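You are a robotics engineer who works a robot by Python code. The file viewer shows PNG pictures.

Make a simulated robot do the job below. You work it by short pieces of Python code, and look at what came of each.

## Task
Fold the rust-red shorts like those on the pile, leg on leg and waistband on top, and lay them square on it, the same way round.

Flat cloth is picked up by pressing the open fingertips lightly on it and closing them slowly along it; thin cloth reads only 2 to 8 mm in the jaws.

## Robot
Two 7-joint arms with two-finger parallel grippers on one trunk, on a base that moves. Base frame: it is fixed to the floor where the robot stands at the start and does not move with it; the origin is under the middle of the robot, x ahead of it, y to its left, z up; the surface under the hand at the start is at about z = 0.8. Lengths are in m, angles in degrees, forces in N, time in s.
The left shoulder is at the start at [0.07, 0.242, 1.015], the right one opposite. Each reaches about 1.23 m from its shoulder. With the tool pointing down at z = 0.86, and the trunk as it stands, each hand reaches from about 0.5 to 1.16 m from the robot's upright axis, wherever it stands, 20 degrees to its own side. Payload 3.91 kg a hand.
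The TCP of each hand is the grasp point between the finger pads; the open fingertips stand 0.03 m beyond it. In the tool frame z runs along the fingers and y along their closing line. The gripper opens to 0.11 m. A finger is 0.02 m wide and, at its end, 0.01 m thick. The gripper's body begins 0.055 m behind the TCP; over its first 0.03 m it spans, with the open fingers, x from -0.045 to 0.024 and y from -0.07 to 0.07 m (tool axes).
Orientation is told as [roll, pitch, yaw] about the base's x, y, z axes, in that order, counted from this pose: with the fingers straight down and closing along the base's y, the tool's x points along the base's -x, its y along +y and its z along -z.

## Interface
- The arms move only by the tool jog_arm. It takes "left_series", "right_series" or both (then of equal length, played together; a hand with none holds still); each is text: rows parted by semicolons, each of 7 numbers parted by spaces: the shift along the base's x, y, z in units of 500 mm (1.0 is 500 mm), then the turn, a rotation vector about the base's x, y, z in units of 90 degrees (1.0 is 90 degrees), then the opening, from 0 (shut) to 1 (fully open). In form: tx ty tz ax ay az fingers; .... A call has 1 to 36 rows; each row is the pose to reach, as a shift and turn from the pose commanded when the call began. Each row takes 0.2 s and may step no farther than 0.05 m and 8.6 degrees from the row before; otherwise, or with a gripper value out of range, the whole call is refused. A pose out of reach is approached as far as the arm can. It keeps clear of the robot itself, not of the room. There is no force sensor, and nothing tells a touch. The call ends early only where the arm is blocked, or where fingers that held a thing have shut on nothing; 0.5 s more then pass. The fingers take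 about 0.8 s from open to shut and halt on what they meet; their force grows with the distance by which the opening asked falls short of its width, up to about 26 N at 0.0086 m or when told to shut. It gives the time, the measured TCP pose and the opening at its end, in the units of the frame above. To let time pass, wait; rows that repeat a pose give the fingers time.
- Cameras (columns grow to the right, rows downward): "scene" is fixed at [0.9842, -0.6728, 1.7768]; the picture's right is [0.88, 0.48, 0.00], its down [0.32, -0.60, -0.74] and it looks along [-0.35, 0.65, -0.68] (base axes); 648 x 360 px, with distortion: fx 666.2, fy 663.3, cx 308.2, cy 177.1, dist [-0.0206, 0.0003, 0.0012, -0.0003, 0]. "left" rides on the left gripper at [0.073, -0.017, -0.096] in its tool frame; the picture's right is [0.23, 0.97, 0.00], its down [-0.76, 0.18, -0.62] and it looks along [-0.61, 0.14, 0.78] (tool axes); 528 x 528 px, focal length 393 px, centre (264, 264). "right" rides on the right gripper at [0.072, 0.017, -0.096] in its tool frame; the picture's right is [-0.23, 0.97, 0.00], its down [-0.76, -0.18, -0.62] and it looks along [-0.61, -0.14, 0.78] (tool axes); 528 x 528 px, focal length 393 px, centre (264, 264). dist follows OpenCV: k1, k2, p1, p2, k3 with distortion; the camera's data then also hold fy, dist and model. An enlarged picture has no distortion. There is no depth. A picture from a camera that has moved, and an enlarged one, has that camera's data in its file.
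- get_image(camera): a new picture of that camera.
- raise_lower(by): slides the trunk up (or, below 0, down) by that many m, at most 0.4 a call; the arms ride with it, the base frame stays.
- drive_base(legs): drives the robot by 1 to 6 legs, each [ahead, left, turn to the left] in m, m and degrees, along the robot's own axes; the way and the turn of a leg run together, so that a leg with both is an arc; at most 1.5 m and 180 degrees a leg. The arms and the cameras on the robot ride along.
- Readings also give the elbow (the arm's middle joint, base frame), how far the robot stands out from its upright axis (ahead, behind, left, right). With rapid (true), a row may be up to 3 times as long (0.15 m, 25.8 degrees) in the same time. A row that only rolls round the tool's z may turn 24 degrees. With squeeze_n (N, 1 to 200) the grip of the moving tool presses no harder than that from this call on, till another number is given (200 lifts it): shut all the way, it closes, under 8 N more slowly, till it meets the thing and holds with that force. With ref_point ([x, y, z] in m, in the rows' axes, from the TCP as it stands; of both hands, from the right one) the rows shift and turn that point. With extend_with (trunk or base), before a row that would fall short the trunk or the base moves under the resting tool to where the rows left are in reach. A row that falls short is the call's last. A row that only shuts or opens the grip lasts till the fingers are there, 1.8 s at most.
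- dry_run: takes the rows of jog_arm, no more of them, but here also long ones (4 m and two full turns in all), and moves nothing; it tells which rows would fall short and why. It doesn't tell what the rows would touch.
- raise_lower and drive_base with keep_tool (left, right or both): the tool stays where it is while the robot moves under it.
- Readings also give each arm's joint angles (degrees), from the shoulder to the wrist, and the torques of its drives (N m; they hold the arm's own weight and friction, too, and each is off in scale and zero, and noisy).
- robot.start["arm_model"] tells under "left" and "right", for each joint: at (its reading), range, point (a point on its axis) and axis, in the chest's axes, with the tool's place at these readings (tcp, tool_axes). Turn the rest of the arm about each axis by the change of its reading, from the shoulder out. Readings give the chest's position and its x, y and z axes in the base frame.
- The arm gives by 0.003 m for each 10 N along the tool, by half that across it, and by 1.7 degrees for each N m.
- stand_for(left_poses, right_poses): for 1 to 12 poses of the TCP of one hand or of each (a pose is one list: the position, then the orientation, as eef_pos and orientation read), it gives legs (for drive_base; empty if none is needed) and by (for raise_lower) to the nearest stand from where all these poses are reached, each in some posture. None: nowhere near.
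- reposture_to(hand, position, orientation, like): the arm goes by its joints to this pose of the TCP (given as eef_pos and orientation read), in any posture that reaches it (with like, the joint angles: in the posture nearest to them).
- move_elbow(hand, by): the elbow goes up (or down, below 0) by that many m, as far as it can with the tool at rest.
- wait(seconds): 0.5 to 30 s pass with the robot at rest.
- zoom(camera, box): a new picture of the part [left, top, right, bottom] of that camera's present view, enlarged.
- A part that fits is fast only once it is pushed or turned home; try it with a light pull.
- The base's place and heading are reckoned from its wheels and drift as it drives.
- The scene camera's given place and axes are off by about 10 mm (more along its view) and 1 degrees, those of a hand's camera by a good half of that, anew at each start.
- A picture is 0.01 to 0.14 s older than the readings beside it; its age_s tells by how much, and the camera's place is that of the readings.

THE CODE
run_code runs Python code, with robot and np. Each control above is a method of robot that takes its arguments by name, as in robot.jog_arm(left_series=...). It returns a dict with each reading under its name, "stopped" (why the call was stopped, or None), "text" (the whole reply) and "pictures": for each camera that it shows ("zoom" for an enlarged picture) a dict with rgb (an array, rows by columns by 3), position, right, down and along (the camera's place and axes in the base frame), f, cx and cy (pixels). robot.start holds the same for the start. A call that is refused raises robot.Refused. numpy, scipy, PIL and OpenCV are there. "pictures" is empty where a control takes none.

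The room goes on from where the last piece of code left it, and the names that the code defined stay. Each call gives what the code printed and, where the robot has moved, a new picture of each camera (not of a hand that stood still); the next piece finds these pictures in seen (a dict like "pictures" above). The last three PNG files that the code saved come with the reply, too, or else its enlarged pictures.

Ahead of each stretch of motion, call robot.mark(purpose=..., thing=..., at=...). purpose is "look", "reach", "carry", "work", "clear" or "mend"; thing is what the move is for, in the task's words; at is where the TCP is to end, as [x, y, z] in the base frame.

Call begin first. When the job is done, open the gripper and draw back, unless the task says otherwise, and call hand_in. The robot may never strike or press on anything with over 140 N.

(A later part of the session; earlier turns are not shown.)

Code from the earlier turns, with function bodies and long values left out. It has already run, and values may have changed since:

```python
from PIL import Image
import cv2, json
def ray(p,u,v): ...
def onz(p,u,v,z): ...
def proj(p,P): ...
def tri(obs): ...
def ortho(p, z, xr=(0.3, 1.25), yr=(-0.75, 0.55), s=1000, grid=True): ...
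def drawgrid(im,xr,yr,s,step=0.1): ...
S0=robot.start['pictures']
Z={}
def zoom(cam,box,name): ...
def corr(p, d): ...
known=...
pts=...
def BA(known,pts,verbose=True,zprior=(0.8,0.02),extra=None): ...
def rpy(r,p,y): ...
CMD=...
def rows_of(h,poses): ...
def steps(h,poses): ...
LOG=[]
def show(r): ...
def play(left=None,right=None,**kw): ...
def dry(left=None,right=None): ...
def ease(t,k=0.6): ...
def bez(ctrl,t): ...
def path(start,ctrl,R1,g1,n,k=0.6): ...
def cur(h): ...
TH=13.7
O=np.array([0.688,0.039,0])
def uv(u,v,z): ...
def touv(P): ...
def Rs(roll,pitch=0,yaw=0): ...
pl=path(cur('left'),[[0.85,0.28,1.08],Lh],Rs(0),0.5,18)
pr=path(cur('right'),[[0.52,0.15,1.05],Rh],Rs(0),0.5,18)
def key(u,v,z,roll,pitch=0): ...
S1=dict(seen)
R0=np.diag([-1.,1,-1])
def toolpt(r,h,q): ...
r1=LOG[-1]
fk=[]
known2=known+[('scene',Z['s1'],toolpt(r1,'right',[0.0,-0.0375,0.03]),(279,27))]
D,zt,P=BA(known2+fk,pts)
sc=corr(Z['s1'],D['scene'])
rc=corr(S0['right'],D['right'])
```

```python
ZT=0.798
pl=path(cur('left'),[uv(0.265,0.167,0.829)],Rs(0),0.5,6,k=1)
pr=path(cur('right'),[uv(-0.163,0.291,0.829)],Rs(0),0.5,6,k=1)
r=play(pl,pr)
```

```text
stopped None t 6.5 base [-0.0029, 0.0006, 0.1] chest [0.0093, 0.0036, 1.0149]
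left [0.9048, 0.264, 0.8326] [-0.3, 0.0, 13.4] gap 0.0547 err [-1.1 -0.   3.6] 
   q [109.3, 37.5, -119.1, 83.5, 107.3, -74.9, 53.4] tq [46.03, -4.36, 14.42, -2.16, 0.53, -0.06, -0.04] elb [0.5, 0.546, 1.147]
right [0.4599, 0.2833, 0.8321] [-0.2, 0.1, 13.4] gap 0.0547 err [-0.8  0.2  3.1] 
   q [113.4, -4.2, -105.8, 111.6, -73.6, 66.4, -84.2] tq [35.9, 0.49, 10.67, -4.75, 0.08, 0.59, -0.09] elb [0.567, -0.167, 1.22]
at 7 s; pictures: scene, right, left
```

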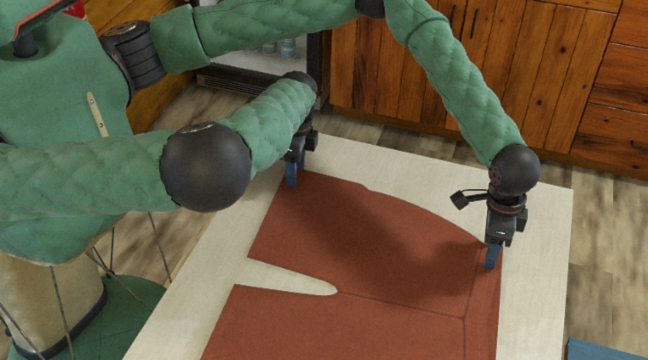

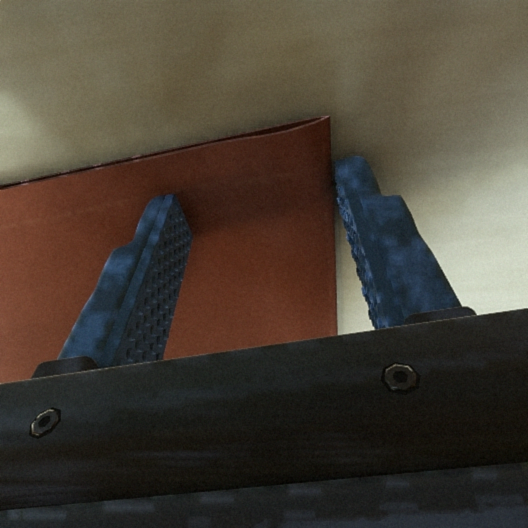

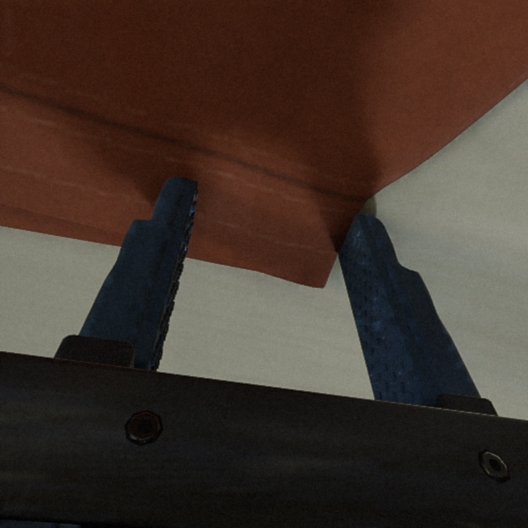

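```python
SG=dict(seen)
robot.mark(purpose='work',thing='pinch the left edge of the rust-red shorts',at=[float(a) for a in uv(0.265,0.143,0.830)])
n=9
def closing(u,v0,dv,z,g0,n,R):
    out=[]
    for i in range(1,n+2):
        s=min(1,i/n); sp=min(1,max(0,(i-0.5)/n))
        out.append((uv(u,v0+dv*sp,z),R,g0*(1-s)))
    return out
pl=closing(0.265,0.167,-0.024,0.8297,0.5,n,Rs(0));pr=closing(-0.163,0.291,-0.024,0.8295,0.5,n,Rs(0))
r=play(pl,pr)
```

```text
stopped None t 9.1 base [-0.0029, 0.0006, 0.1] chest [0.0094, 0.0036, 1.0151]
left [0.9102, 0.2417, 0.8333] [0.0, 0.0, 13.9] gap 0.0087 err [-1.4  1.   3.6] 
   q [109.2, 35.3, -119.1, 82.6, 107.8, -74.9, 54.8] tq [45.37, -5.88, 13.77, -2.9, 0.32, 0.57, -0.11] elb [0.51, 0.529, 1.15]
right [0.4656, 0.2608, 0.8325] [-0.2, -0.3, 13.9] gap 0.0042 err [-0.8  1.   3. ] 
   q [113.5, -1.8, -106.2, 113.8, -74.6, 66.2, -84.8] tq [36.04, 0.68, 11.39, -3.63, 0.38, 0.81, -0.25] elb [0.569, -0.19, 1.222]
at 9 s; pictures: scene, right, left
```

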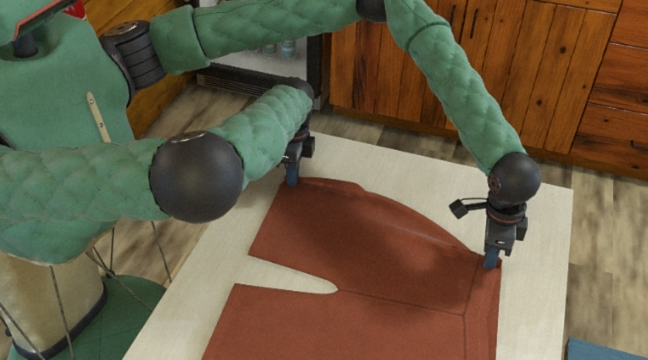

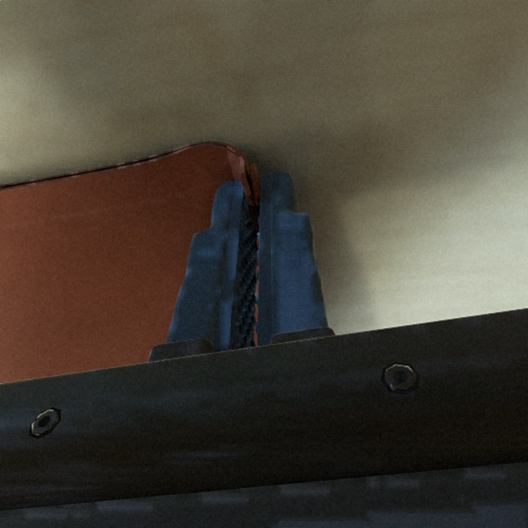

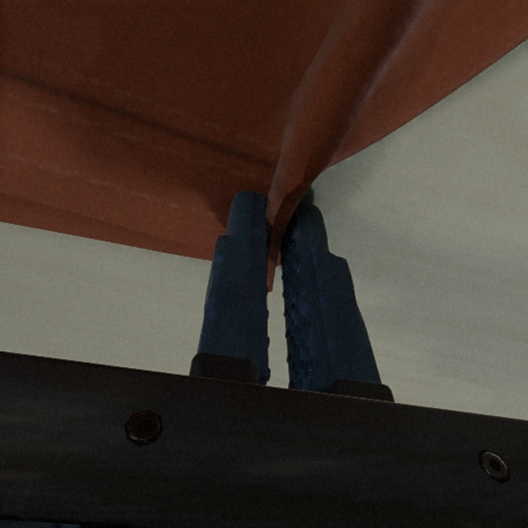

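```python
zoom('left',[190,110,390,310],'l1');zoom('right',[160,110,360,310],'r1');zoom('scene',[240,140,540,310],'s1')
```

```text
at 9 s; pictures: l1.png, r1.png, s1.png
```

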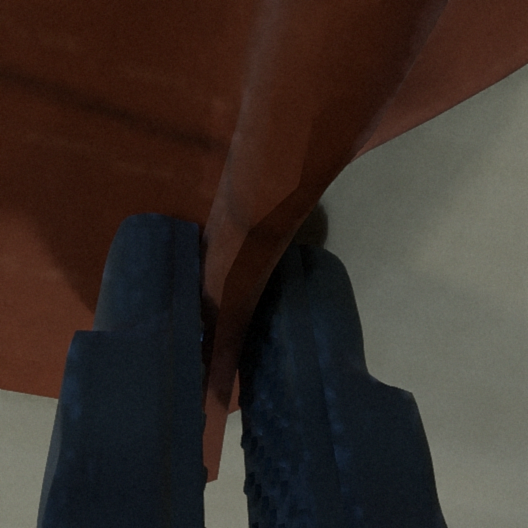

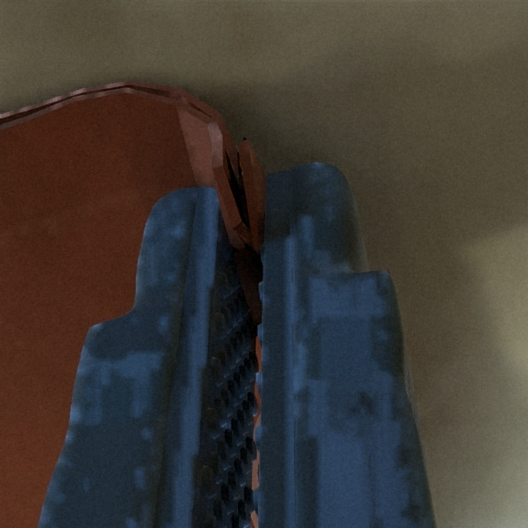

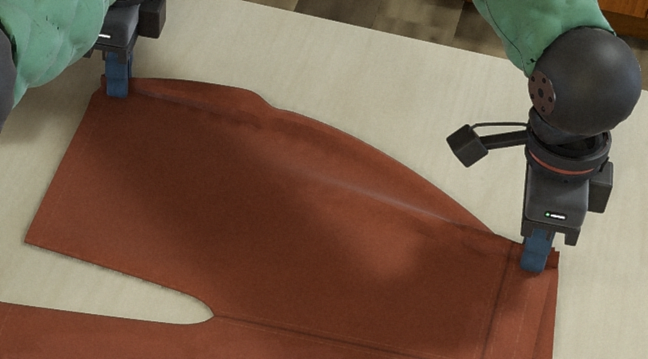

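```python
ZC=0.803
def arcpose(u,vc,r0,th,roll,du=0):
    a=np.radians(th); r=r0*(1-0.07*np.sin(a)**0.7)
    tip=uv(u+du,vc+r*np.cos(a),ZC+r*np.sin(a)+0.006*th/180)
    R=Rs(roll); return (tip-0.03*R.apply([0,0,-1]),R,0.0)
n=22;pl=[];pr=[]
for i in range(1,n+1):
    s=ease(i/n,0.6);th=152*s;roll=32*max(0,(th-30)/122)
    pl.append(arcpose(0.265,-0.002,0.145,th,roll,-0.003*s));pr.append(arcpose(-0.163,0.002,0.265,th,roll,-0.004*s))
dry(pl,pr)
robot.mark(purpose='work',thing='fold the left leg of the rust-red shorts onto the right leg',at=[float(a) for a in arcpose(0.262,-0.002,0.145,175,35)[0]])
r=play(pl,pr)
```

```text
left 22 (np.float64(0.023), np.float64(2.4))
right 22 (np.float64(0.0411), np.float64(2.4))
every row is in reach
stopped None t 15.2 base [-0.0029, 0.0006, 0.1] chest [0.0104, -0.0044, 1.0144]
left [0.9749, -0.0374, 0.9002] [31.9, 0.0, 13.4] gap 0.0068 err [-1.  -1.8  1.4] 
   q [106.5, -5.0, -124.9, 44.1, 109.0, -104.1, 53.1] tq [59.15, 7.04, 8.92, -9.18, -0.18, -0.48, -0.11] elb [0.59, 0.165, 1.147]
right [0.5813, -0.232, 0.9537] [31.7, 0.2, 13.7] gap 0.0042 err [-0.9  0.   0.9] 
   q [103.3, 67.6, -91.9, 125.8, -57.3, 73.3, -137.5] tq [28.1, -14.04, 14.34, -3.12, 0.48, 0.23, -0.05] elb [0.304, -0.728, 1.069]
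at 15 s; pictures: scene, right, left
```

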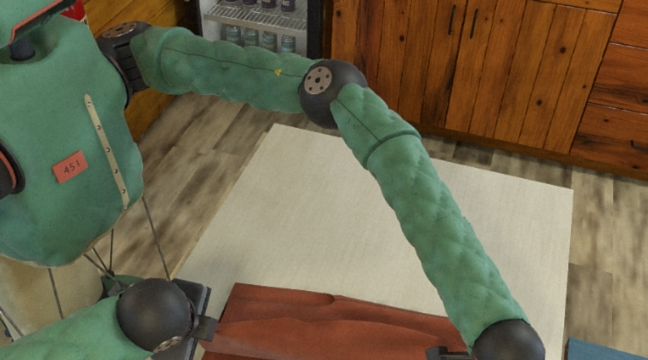

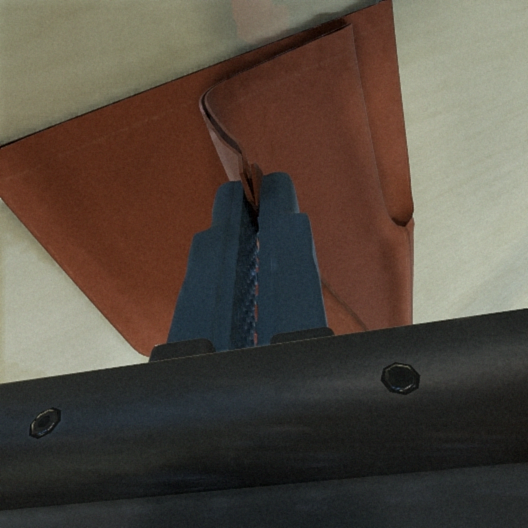

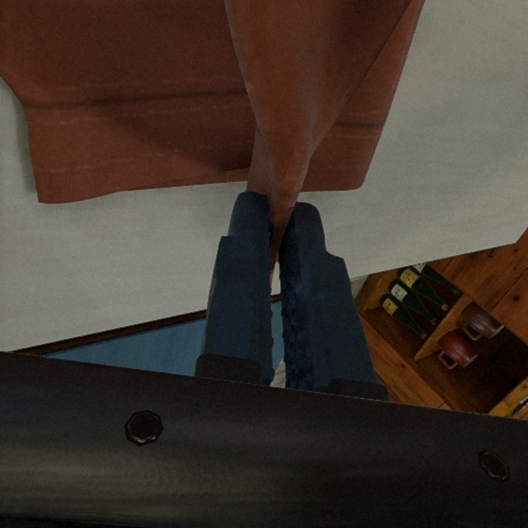

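```python
S2=dict(seen)
def orthoUV(p,z,ur=(-0.28,0.36),vr=(-0.40,0.14),s=1500,grid=True):
    us=np.arange(ur[1],ur[0],-1/s); vs=np.arange(vr[1],vr[0],-1/s)
    U,V=np.meshgrid(us,vs,indexing='ij');a=np.radians(TH)
    W=np.stack([O[0]+U*np.cos(a)-V*np.sin(a),O[1]+U*np.sin(a)+V*np.cos(a),np.full_like(U,z)],-1)
    q=proj(p,W).astype(np.float32)
    im=np.ascontiguousarray(cv2.remap(p['rgb'],q[...,0],q[...,1],cv2.INTER_CUBIC))
    im=(255*(im/255.)**0.7).astype(np.uint8)
    return drawgrid(im,ur,vr,s,0.05) if grid else im
Image.fromarray(np.hstack([orthoUV(corr(S2[k],D[k]),0.805) for k in('left','right')])).save('a.png')
zoom('scene',[200,250,470,360],'s1');zoom('right',[180,0,440,260],'r1')
lc=corr(S2['left'],D['left']);rc=corr(S2['right'],D['right'])
print('waistR',tri([(lc,38,202),(corr(S0['right'],D['right']),461,303.5)]),touv(onz(lc,38,202,0.814)))
print('bandR',touv(onz(lc,24,105,0.807)),'fold top',touv(onz(lc,362,188,0.81)))
print('hemRo',touv(onz(rc,-3,148,0.806)),'hemRi',touv(onz(rc,391,-3,0.803)),'upper hem i',touv(onz(rc,351,21,0.807)),'crotch',touv(onz(rc,412,215,0.807)))
```

```text
waistR (array([ 1.0186, -0.0815,  0.7999]), [0.0044, 0.0044]) [ 0.283  -0.1922  0.814 ]
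bandR [ 0.2483 -0.1916  0.807 ] fold top [ 2.955e-01 -4.000e-04  8.100e-01]
hemRo [-0.1914 -0.2975  0.806 ] hemRi [-0.1915 -0.0306  0.803 ] upper hem i [-0.1872 -0.071   0.807 ] crotch [-0.0037 -0.0142  0.807 ]
at 15 s; pictures: a.png, s1.png, r1.png
```

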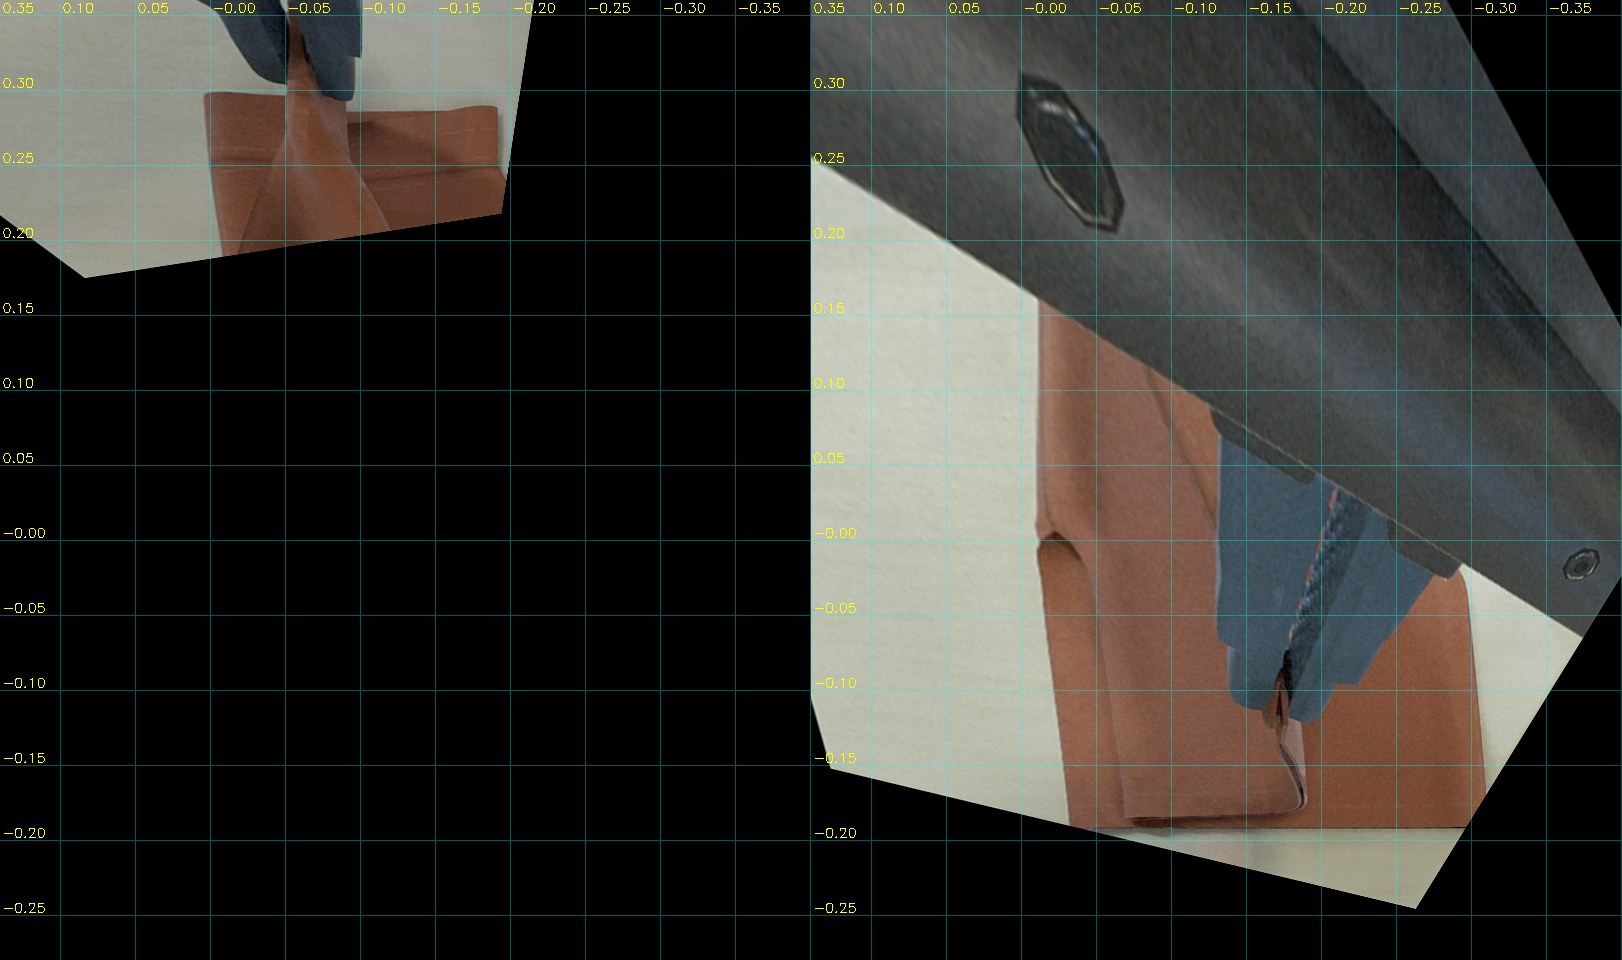

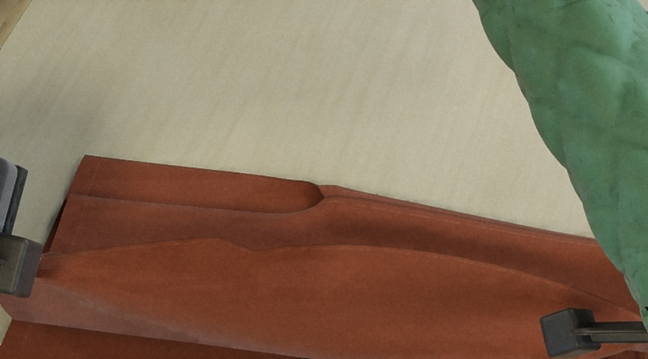

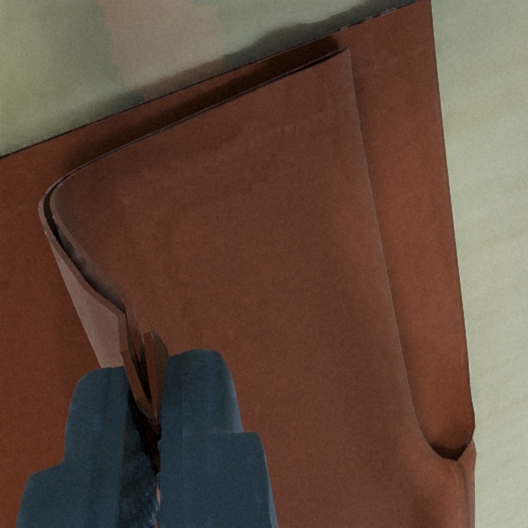

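```python
def tippose(u,v,h,roll,g=0.0):
    R=Rs(roll); return (uv(u,v,ZC+h)-0.03*R.apply([0,0,-1]),R,g)
def seg(u,ctrl,roll0,roll1,n,k=0.8):
    tt=np.linspace(0,1,200);C=np.array([bez(ctrl,t) for t in tt]);L=np.r_[0,np.cumsum(np.linalg.norm(np.diff(C,axis=0),axis=1))]
    out=[]
    for i in range(1,n+1):
        s=ease(i/n,k);v,h=bez(ctrl,np.interp(s*L[-1],L,tt));out.append(tippose(u,v,h,roll0+(roll1-roll0)*s))
    return out
for h in CMD: print(h,touv(CMD[h]['p']+0.03*CMD[h]['R'].apply([0,0,-1]))-[0,0,ZC])
pr1=seg(-0.167,[(-0.222,0.124),(-0.15,0.225),(-0.03,0.245)],32,5,9)
pl1=seg(0.261,[(-0.125,0.07),(-0.085,0.12),(-0.02,0.132)],32,5,9)
pr2=seg(-0.167,[(-0.03,0.245),(-0.155,0.135),(-0.257,0.016)],5,35,15)
pl2=seg(0.261,[(-0.02,0.132),(-0.09,0.08),(-0.135,0.016)],5,35,15)
dry(pl1+pl2,pr1+pr2)
robot.mark(purpose='mend',thing='lift the upper leg of the rust-red shorts so that its inner edge hangs free',at=[float(a) for a in pr1[-1][0]])
r=play(pl1,pr1)
```

```text
left [ 0.262  -0.1247  0.0703]
right [-0.167  -0.2223  0.1243]
left 24 (np.float64(0.0223), np.float64(4.4))
right 24 (np.float64(0.0398), np.float64(4.4))
every row is in reach
stopped None t 18.1 base [-0.0029, 0.0006, 0.1] chest [0.0106, -0.0007, 1.0139]
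left [0.9459, 0.0792, 0.9663] [5.0, 0.1, 13.6] gap 0.0068 err [-1.   0.4  1.4] 
   q [113.6, 18.7, -115.1, 69.1, 114.0, -87.0, 57.6] tq [55.2, 0.93, 14.71, -5.51, 0.2, 0.0, -0.16] elb [0.556, 0.384, 1.209]
right [0.5325, -0.0318, 1.0794] [5.1, 0.0, 13.8] gap 0.0042 err [-1.   0.4  1.5] 
   q [121.4, 37.6, -91.6, 123.6, -58.7, 86.0, -107.9] tq [35.95, -11.93, 13.6, -8.56, 0.31, 0.61, 0.02] elb [0.456, -0.543, 1.249]
at 18 s; pictures: scene, right, left
```

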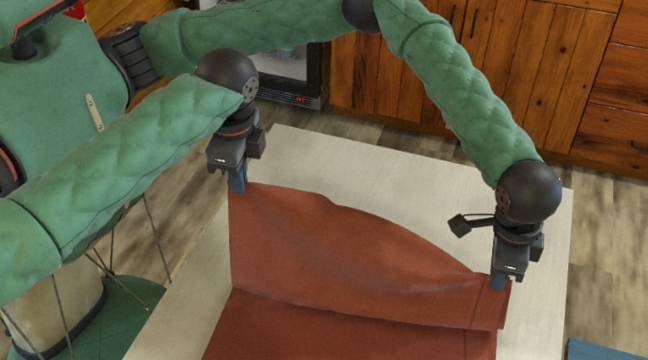

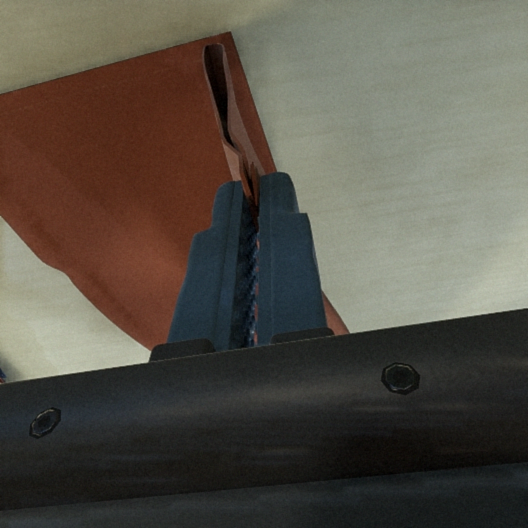

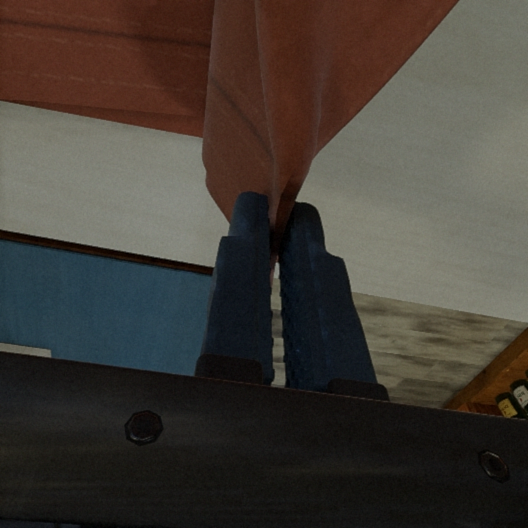

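```python
S3=dict(seen)
zoom('right',[160,10,320,170],'r1');zoom('scene',[200,250,380,350],'s1')
```

```text
at 19 s; pictures: r1.png, s1.png
```

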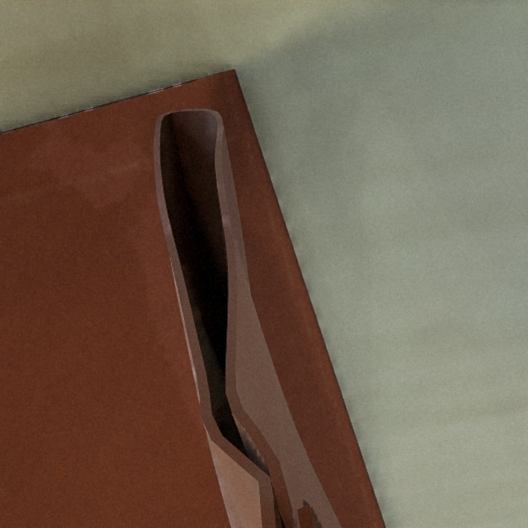

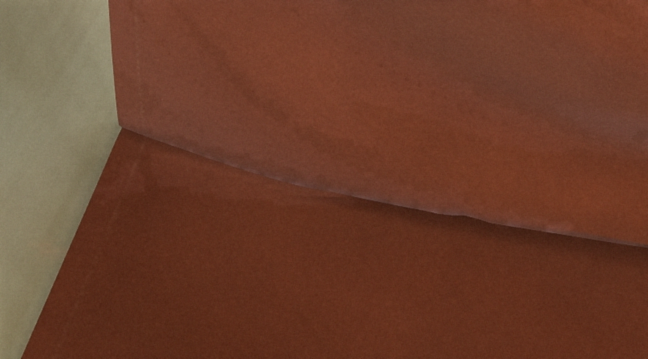

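```python
X,e=tri([(corr(Z['r1'],D['right']),190,112),(corr(Z['s1'],D['scene']),120,126)]);print(touv(X),e)
print(touv(onz(corr(Z['r1'],D['right']),235,69,0.803)))
for z in(0.805,0.815,0.825):print(z,touv(onz(corr(Z['r1'],D['right']),190,112,z)),touv(onz(corr(Z['s1'],D['scene']),120,126,z)))
print([touv(onz(corr(Z['s1'],D['scene']),a,b,0.815)) for a,b in((330,193),(480,220),(640,245))])
```

```text
[-0.1877 -0.0426  0.8119] [0.0021, 0.0021]
[-0.191  -0.0285  0.803 ]
0.805 [-0.1849 -0.0419  0.805 ] [-0.1917 -0.0387  0.805 ]
0.815 [-0.1863 -0.0414  0.815 ] [-0.1885 -0.0461  0.815 ]
0.825 [-0.1876 -0.0409  0.825 ] [-0.1852 -0.0536  0.825 ]
[array([-0.0734, -0.0584,  0.815 ]), array([ 0.0027, -0.0546,  0.815 ]), array([ 0.0819, -0.0484,  0.815 ])]
at 19 s; pictures: none, as the robot has not moved
```

```python
from scipy.interpolate import CubicSpline
def spl(pts_,n,k=0.8):
    Pp=np.array(pts_,float);d=np.r_[0,np.cumsum(np.linalg.norm(np.diff(Pp,axis=0),axis=1))]
    cs=CubicSpline(d/d[-1],Pp,bc_type='natural');return [(cs(ease(i/n,k)),ease(i/n,k)) for i in range(1,n+1)]
n=18
pr2=[tippose(-0.167,v,h,5+30*s**1.5) for (v,h),s in spl([(-0.03,0.245),(-0.021,0.236),(-0.04,0.215),(-0.10,0.166),(-0.18,0.097),(-0.261,0.016)],n,0.9)]
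pl2=[tippose(0.261,v,h,5+30*s**1.5) for (v,h),s in spl([(-0.02,0.132),(-0.017,0.128),(-0.028,0.118),(-0.06,0.095),(-0.10,0.06),(-0.137,0.016)],n,0.9)]
dry(pl2,pr2)
robot.mark(purpose='work',thing='lay the left leg of the rust-red shorts on the right leg',at=[float(a) for a in pr2[-1][0]])
r=play(pl2,pr2)
```

```text
left 18 (np.float64(0.0159), np.float64(2.9))
right 18 (np.float64(0.0304), np.float64(2.9))
every row is in reach
stopped None t 23.0 base [-0.0029, 0.0006, 0.1] chest [0.0103, -0.0048, 1.0152]
left [0.9769, -0.0495, 0.8454] [35.1, 0.0, 13.7] gap 0.0068 err [-1.2 -0.5  1.8] 
   q [101.9, -7.8, -126.0, 40.0, 106.2, -104.6, 53.1] tq [59.38, 5.87, 7.11, -7.3, -0.13, -0.35, -0.09] elb [0.595, 0.139, 1.104]
right [0.5907, -0.2707, 0.8451] [35.1, 0.0, 13.7] gap 0.0042 err [-0.9  0.1  1.5] 
   q [96.0, 71.8, -97.7, 124.4, -60.9, 66.5, -148.2] tq [27.61, -10.39, 14.64, -0.83, 0.7, 0.43, -0.03] elb [0.273, -0.745, 1.032]
at 23 s; pictures: scene, right, left
```

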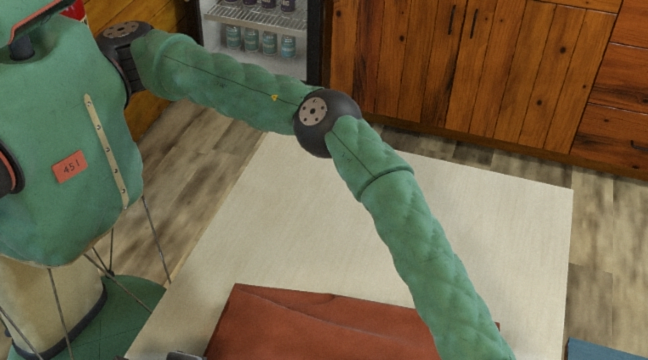

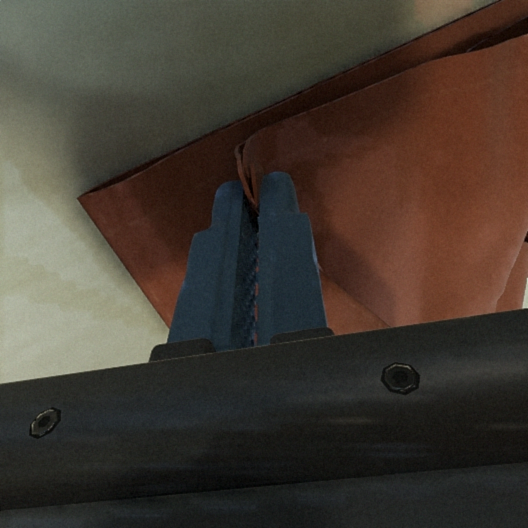

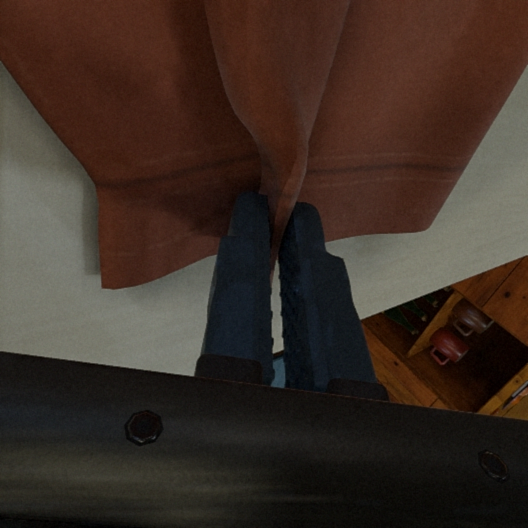

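```python
S4=dict(seen)
Image.fromarray(np.hstack([orthoUV(corr(S4[k],D[k]),0.806) for k in('left','right')])).save('a.png')
zoom('scene',[200,250,520,360],'s1');zoom('right',[150,60,370,280],'r1')
```

```text
at 23 s; pictures: a.png, s1.png, r1.png
```

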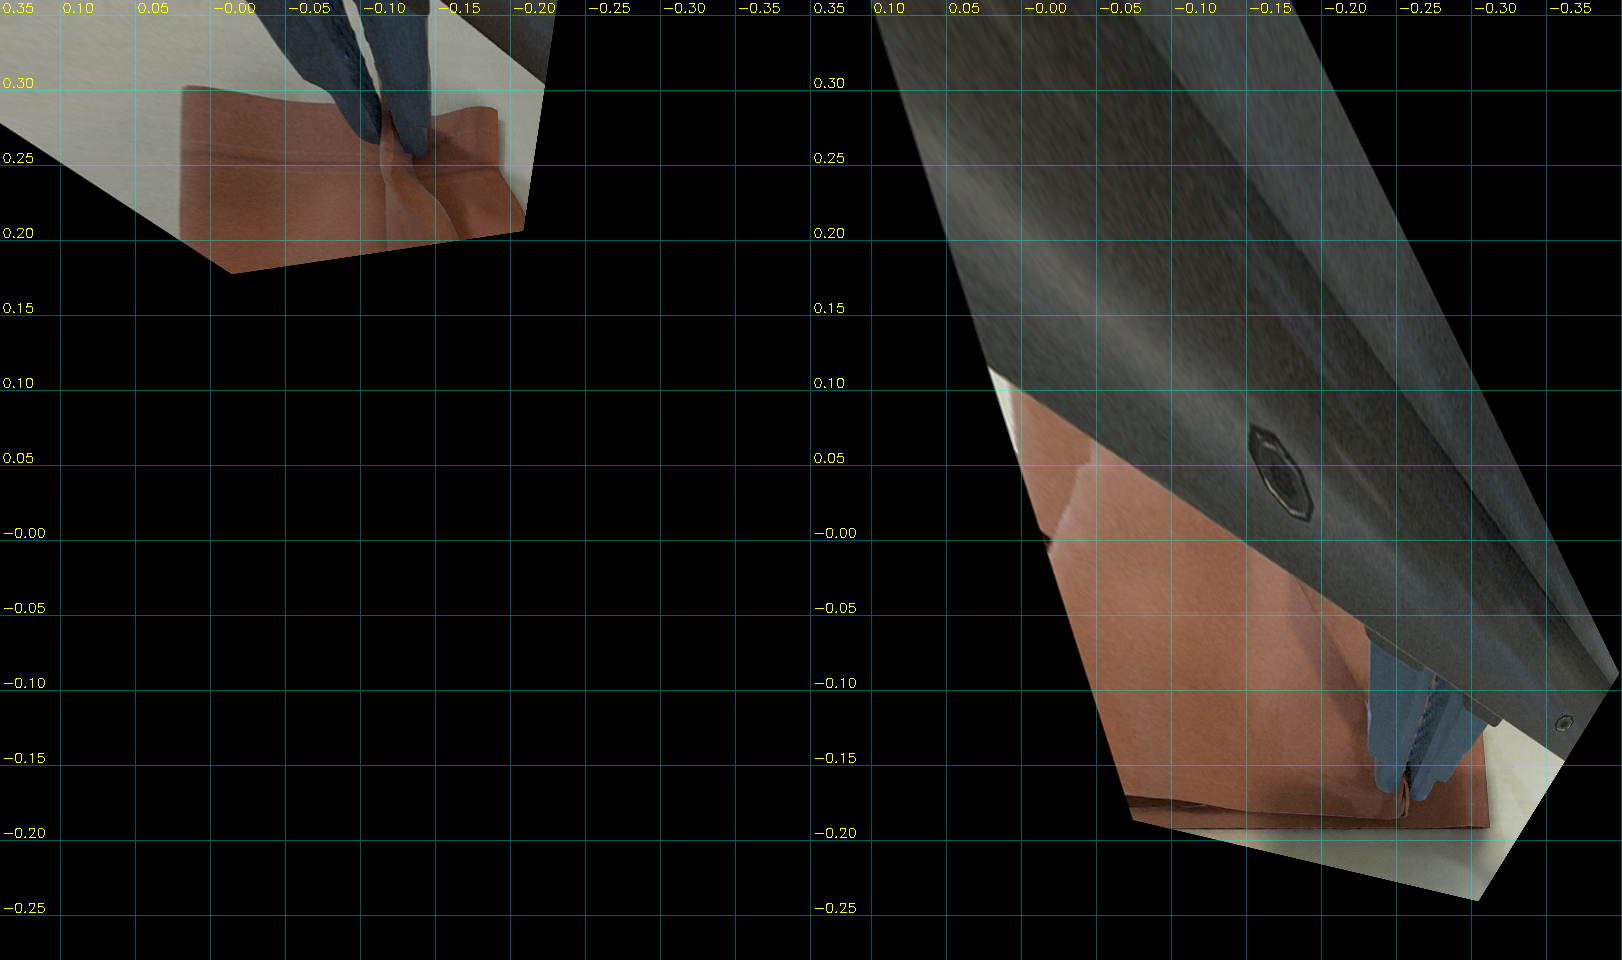

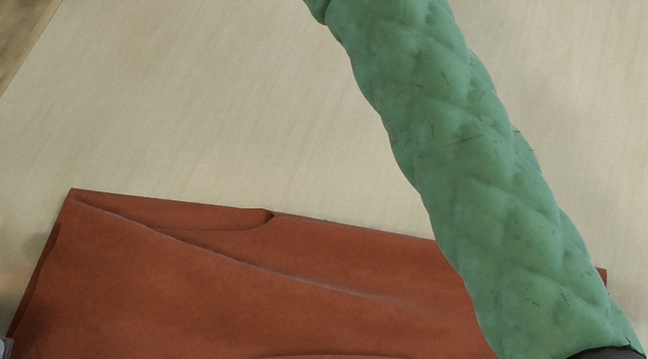

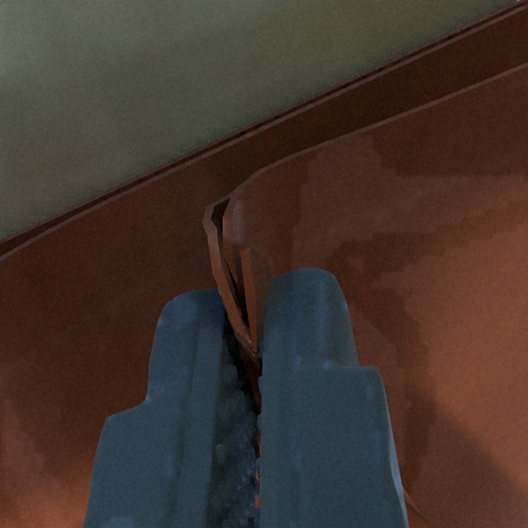

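```python
p=zoom('scene',[205,270,313,330],'s1');Image.fromarray((255*(p['rgb']/255.)**0.7).astype(np.uint8)).resize((1296,718),Image.LANCZOS).save('s1.png')
p=zoom('scene',[270,280,420,360],'s2');Image.fromarray((255*(p['rgb']/255.)**0.7).astype(np.uint8)).resize((1296,718),Image.LANCZOS).save('s2.png')
p=zoom('right',[400,0,528,128],'r1');Image.fromarray((255*(p['rgb']/255.)**0.7).astype(np.uint8)).save('r1.png')
```

```text
at 23 s; pictures: s1.png, s2.png, r1.png
```

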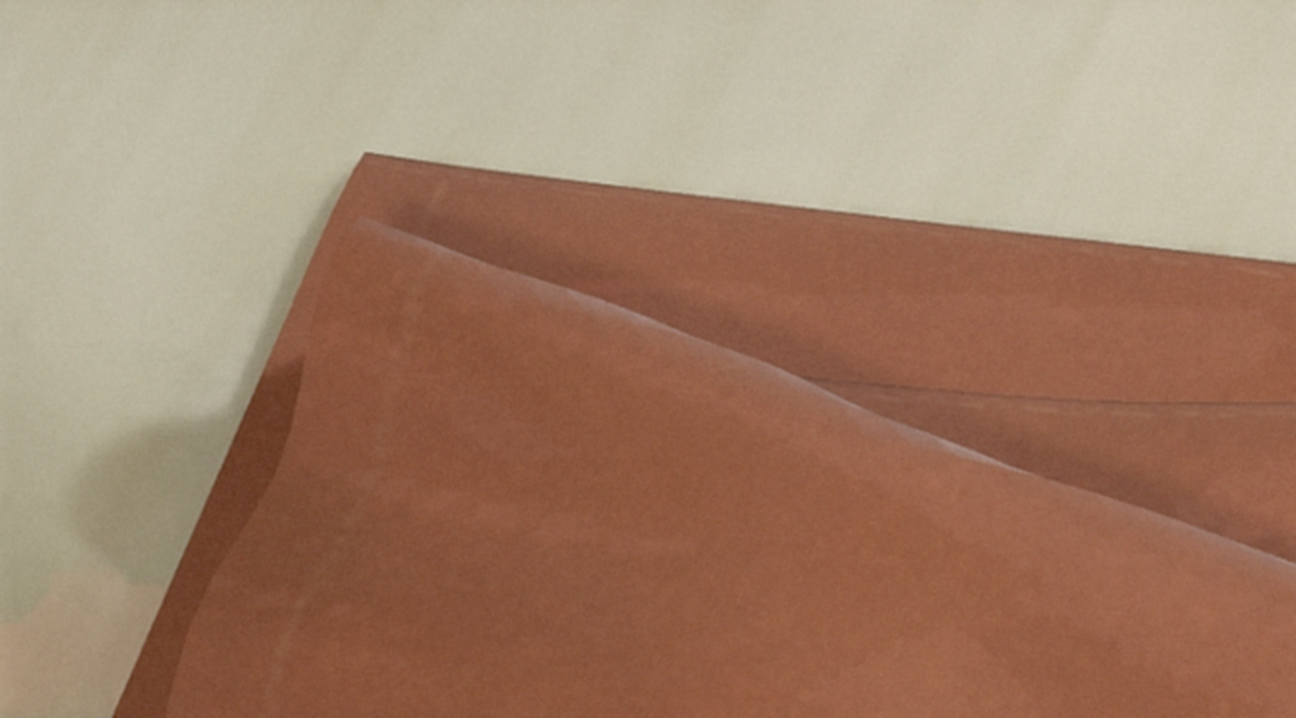

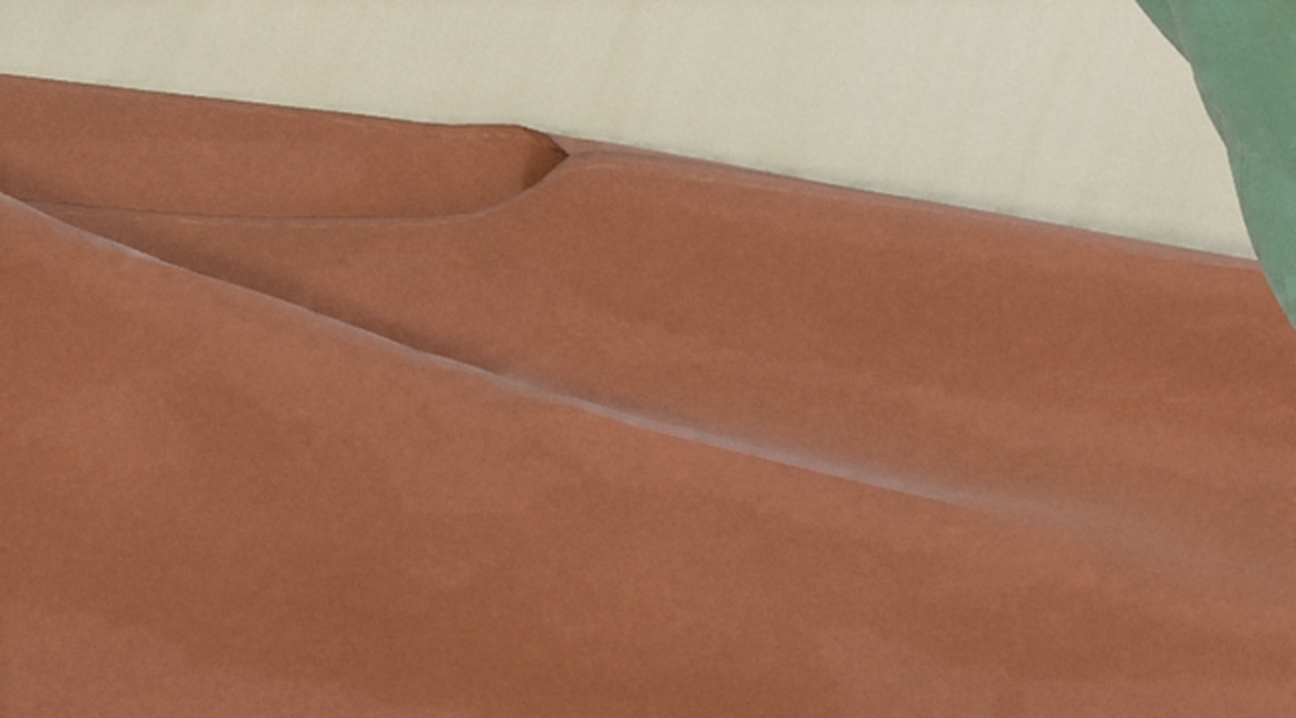

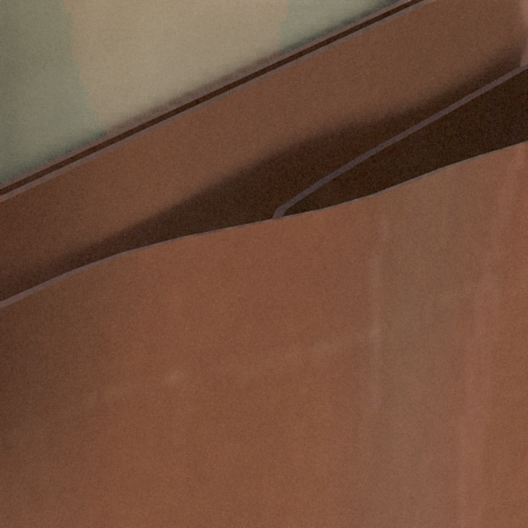

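```python
n1,n2=15,19
up_r=spl([(-0.261,0.016),(-0.205,0.12),(-0.125,0.205),(-0.02,0.243),(0.05,0.228),(0.088,0.195)],n1,0.8)
up_l=spl([(-0.137,0.016),(-0.11,0.068),(-0.067,0.11),(-0.01,0.13),(0.027,0.122),(0.047,0.105)],n1,0.8)
dn_r=spl([(0.088,0.195),(0.0,0.165),(-0.10,0.11),(-0.19,0.055),(-0.261,0.016)],n2,0.8)
dn_l=spl([(0.047,0.105),(0.0,0.09),(-0.053,0.063),(-0.10,0.036),(-0.137,0.016)],n2,0.8)
pr=[tippose(-0.167+0.003*s,v,h,35*(1-s)) for (v,h),s in up_r]+[tippose(-0.164-0.004*s,v,h,35*s) for (v,h),s in dn_r]
pl=[tippose(0.261+0.003*s,v,h,35*(1-s)) for (v,h),s in up_l]+[tippose(0.264-0.004*s,v,h,35*s) for (v,h),s in dn_l]
dry(pl,pr)
robot.mark(purpose='mend',thing='lay the left leg of the rust-red shorts anew, without the tucked corner',at=[float(a) for a in pr[-1][0]])
r=play(pl,pr)
S5=dict(seen)
```

```text
left 34 (np.float64(0.0256), np.float64(3.4))
right 34 (np.float64(0.0474), np.float64(3.4))
every row is in reach
stopped None t 30.4 base [-0.0029, 0.0006, 0.1] chest [0.0102, -0.0049, 1.0149]
left [0.9756, -0.0504, 0.8455] [35.0, 0.0, 13.5] gap 0.0068 err [-1.5 -1.2  1.9] 
   q [102.1, -7.8, -126.2, 40.4, 106.6, -104.4, 53.2] tq [58.65, 5.29, 8.16, -7.86, -0.16, -0.36, -0.04] elb [0.594, 0.139, 1.106]
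right [0.5891, -0.2712, 0.8451] [35.1, 0.0, 13.7] gap 0.0038 err [-1.6 -0.1  1.5] 
   q [96.5, 71.9, -98.2, 124.6, -60.8, 66.3, -148.2] tq [27.62, -9.54, 15.88, 0.65, 0.71, 0.56, -0.19] elb [0.272, -0.745, 1.033]
at 30 s; pictures: scene
```

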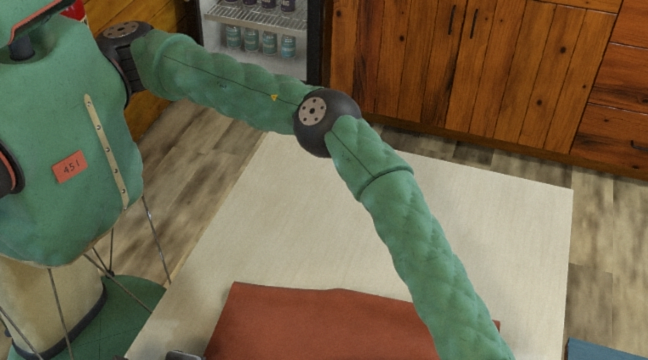

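```python
def grab(*cams):
    out={}
    for c in cams: out[c]=robot.get_image(camera=c)['pictures'][c]
    return out
S5=grab('left','right','scene')
Image.fromarray(np.hstack([orthoUV(corr(S5[k],D[k]),0.806) for k in('left','right')])).save('a.png')
p=zoom('scene',[200,260,420,360],'s1');Image.fromarray((255*(p['rgb']/255.)**0.7).astype(np.uint8)).resize((1296,718),Image.LANCZOS).save('s1.png')
Image.fromarray(np.hstack([S5['left']['rgb'],S5['right']['rgb']])).save('b.png')
```

```text
at 31 s; pictures: a.png, s1.png, b.png
```

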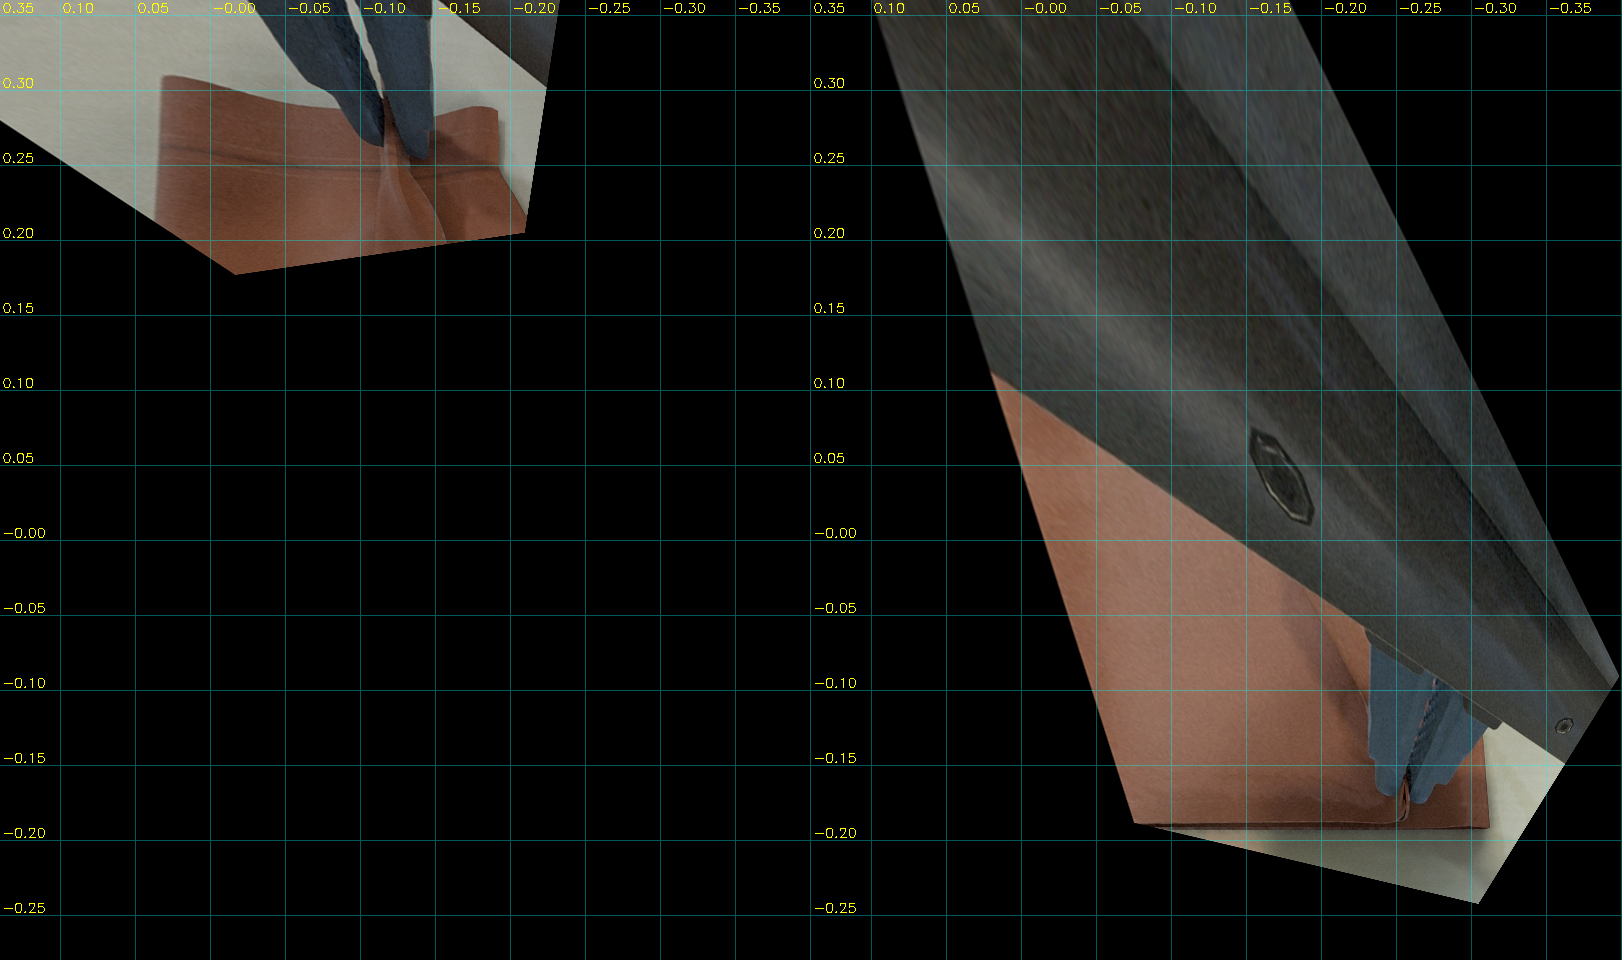

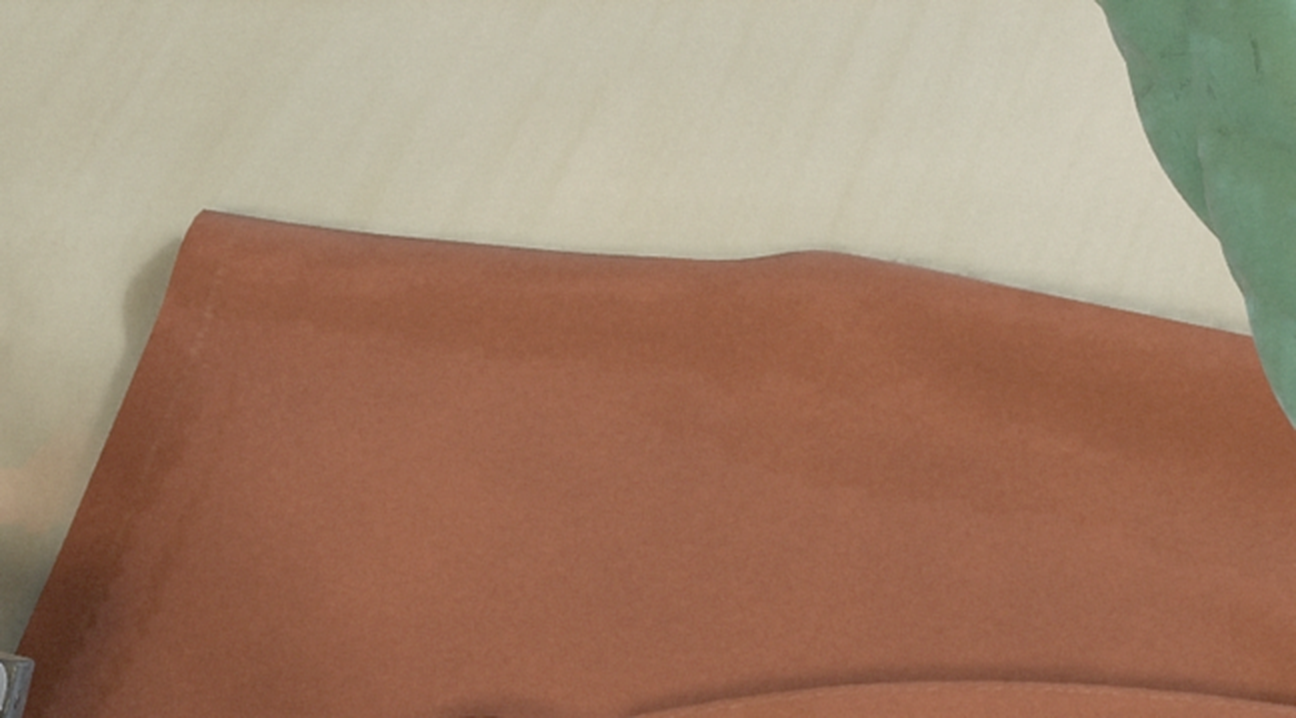

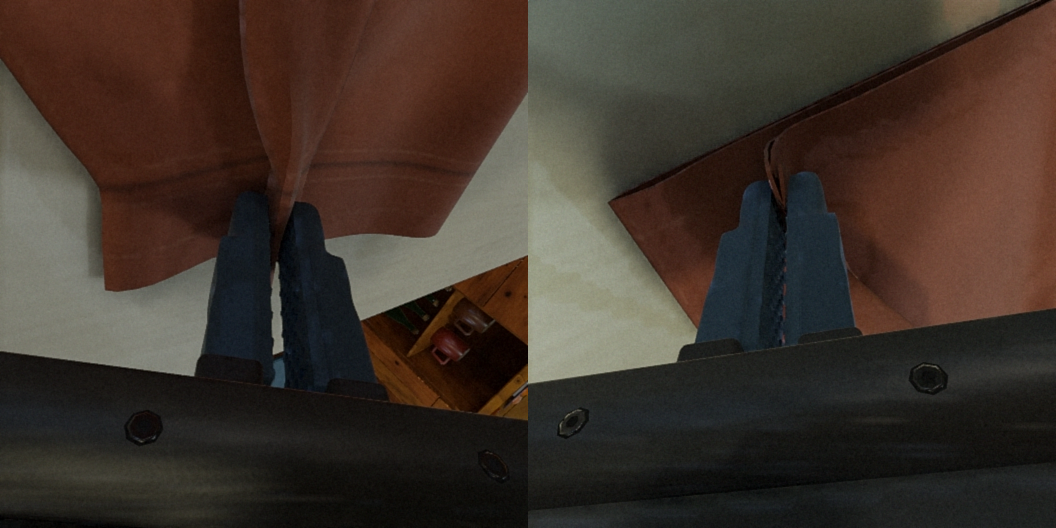

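```python
def rel(u,v0):
    ks=[(-0.002,0.021,34,0.2),(-0.004,0.027,33,0.42),(-0.008,0.032,31,0.62),(-0.018,0.036,28,0.7),(-0.036,0.044,23,0.72),(-0.055,0.06,18,0.75),(-0.066,0.085,13,0.8)]
    return [tippose(u,v0+dv,h,ro,g) for dv,h,ro,g in ks]
a_l=rel(0.26,-0.137);a_r=rel(-0.168,-0.261)
RL=Rs(0,0,-90);RRv=rpy(0,0,-38)*rpy(0,-14,0)
b_l=path(a_l[-1],[a_l[-1][0]+[0,0.0,0.12],[0.765,0.04,1.11]],RL,1.0,15,k=0.5)
b_r=path(a_r[-1],[a_r[-1][0]+[0,0,0.15],[0.75,-0.31,1.11]],RRv,1.0,15,k=0.5)
pl=a_l+b_l;pr=a_r+b_r
d=dry(pl,pr)
```

```text
left 22 (np.float64(0.03), np.float64(7.8))
right 22 (np.float64(0.0271), np.float64(5.0))
every row is in reach
at 31 s; pictures: scene
```

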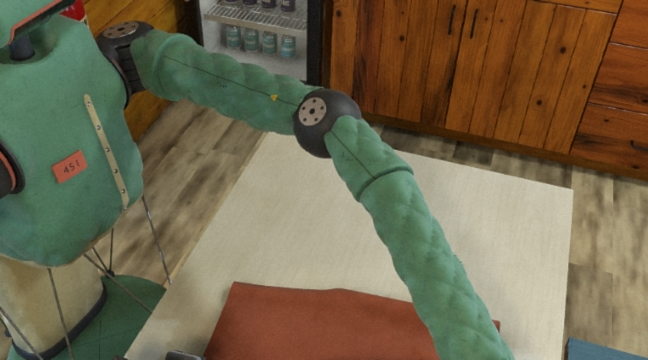

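```python
robot.mark(purpose='clear',thing='let go of the folded leg of the rust-red shorts',at=[0.765,0.04,1.11])
r=play(pl,pr)
S6=dict(seen)
```

```text
stopped None t 35.9 base [-0.0029, 0.0006, 0.1] chest [0.0099, -0.0019, 1.0153]
left [0.7641, 0.0389, 1.1114] [-0.2, 0.0, -76.2] gap 0.1098 err [-0.9 -1.1  1.4] 
   q [119.4, 28.8, -98.5, 93.2, 115.6, -94.4, -12.7] tq [47.83, -0.69, 16.85, -5.16, 0.26, -0.08, -0.08] elb [0.501, 0.471, 1.253]
right [0.7487, -0.3097, 1.111] [-0.1, -13.7, -38.0] gap 0.1098 err [-1.3  0.3  1. ] 
   q [121.6, 52.4, -99.3, 104.8, -81.8, 100.2, -91.6] tq [35.87, -20.32, 16.42, -6.32, 0.0, 0.68, -0.2] elb [0.379, -0.648, 1.199]
at 36 s; pictures: scene, right, left
```

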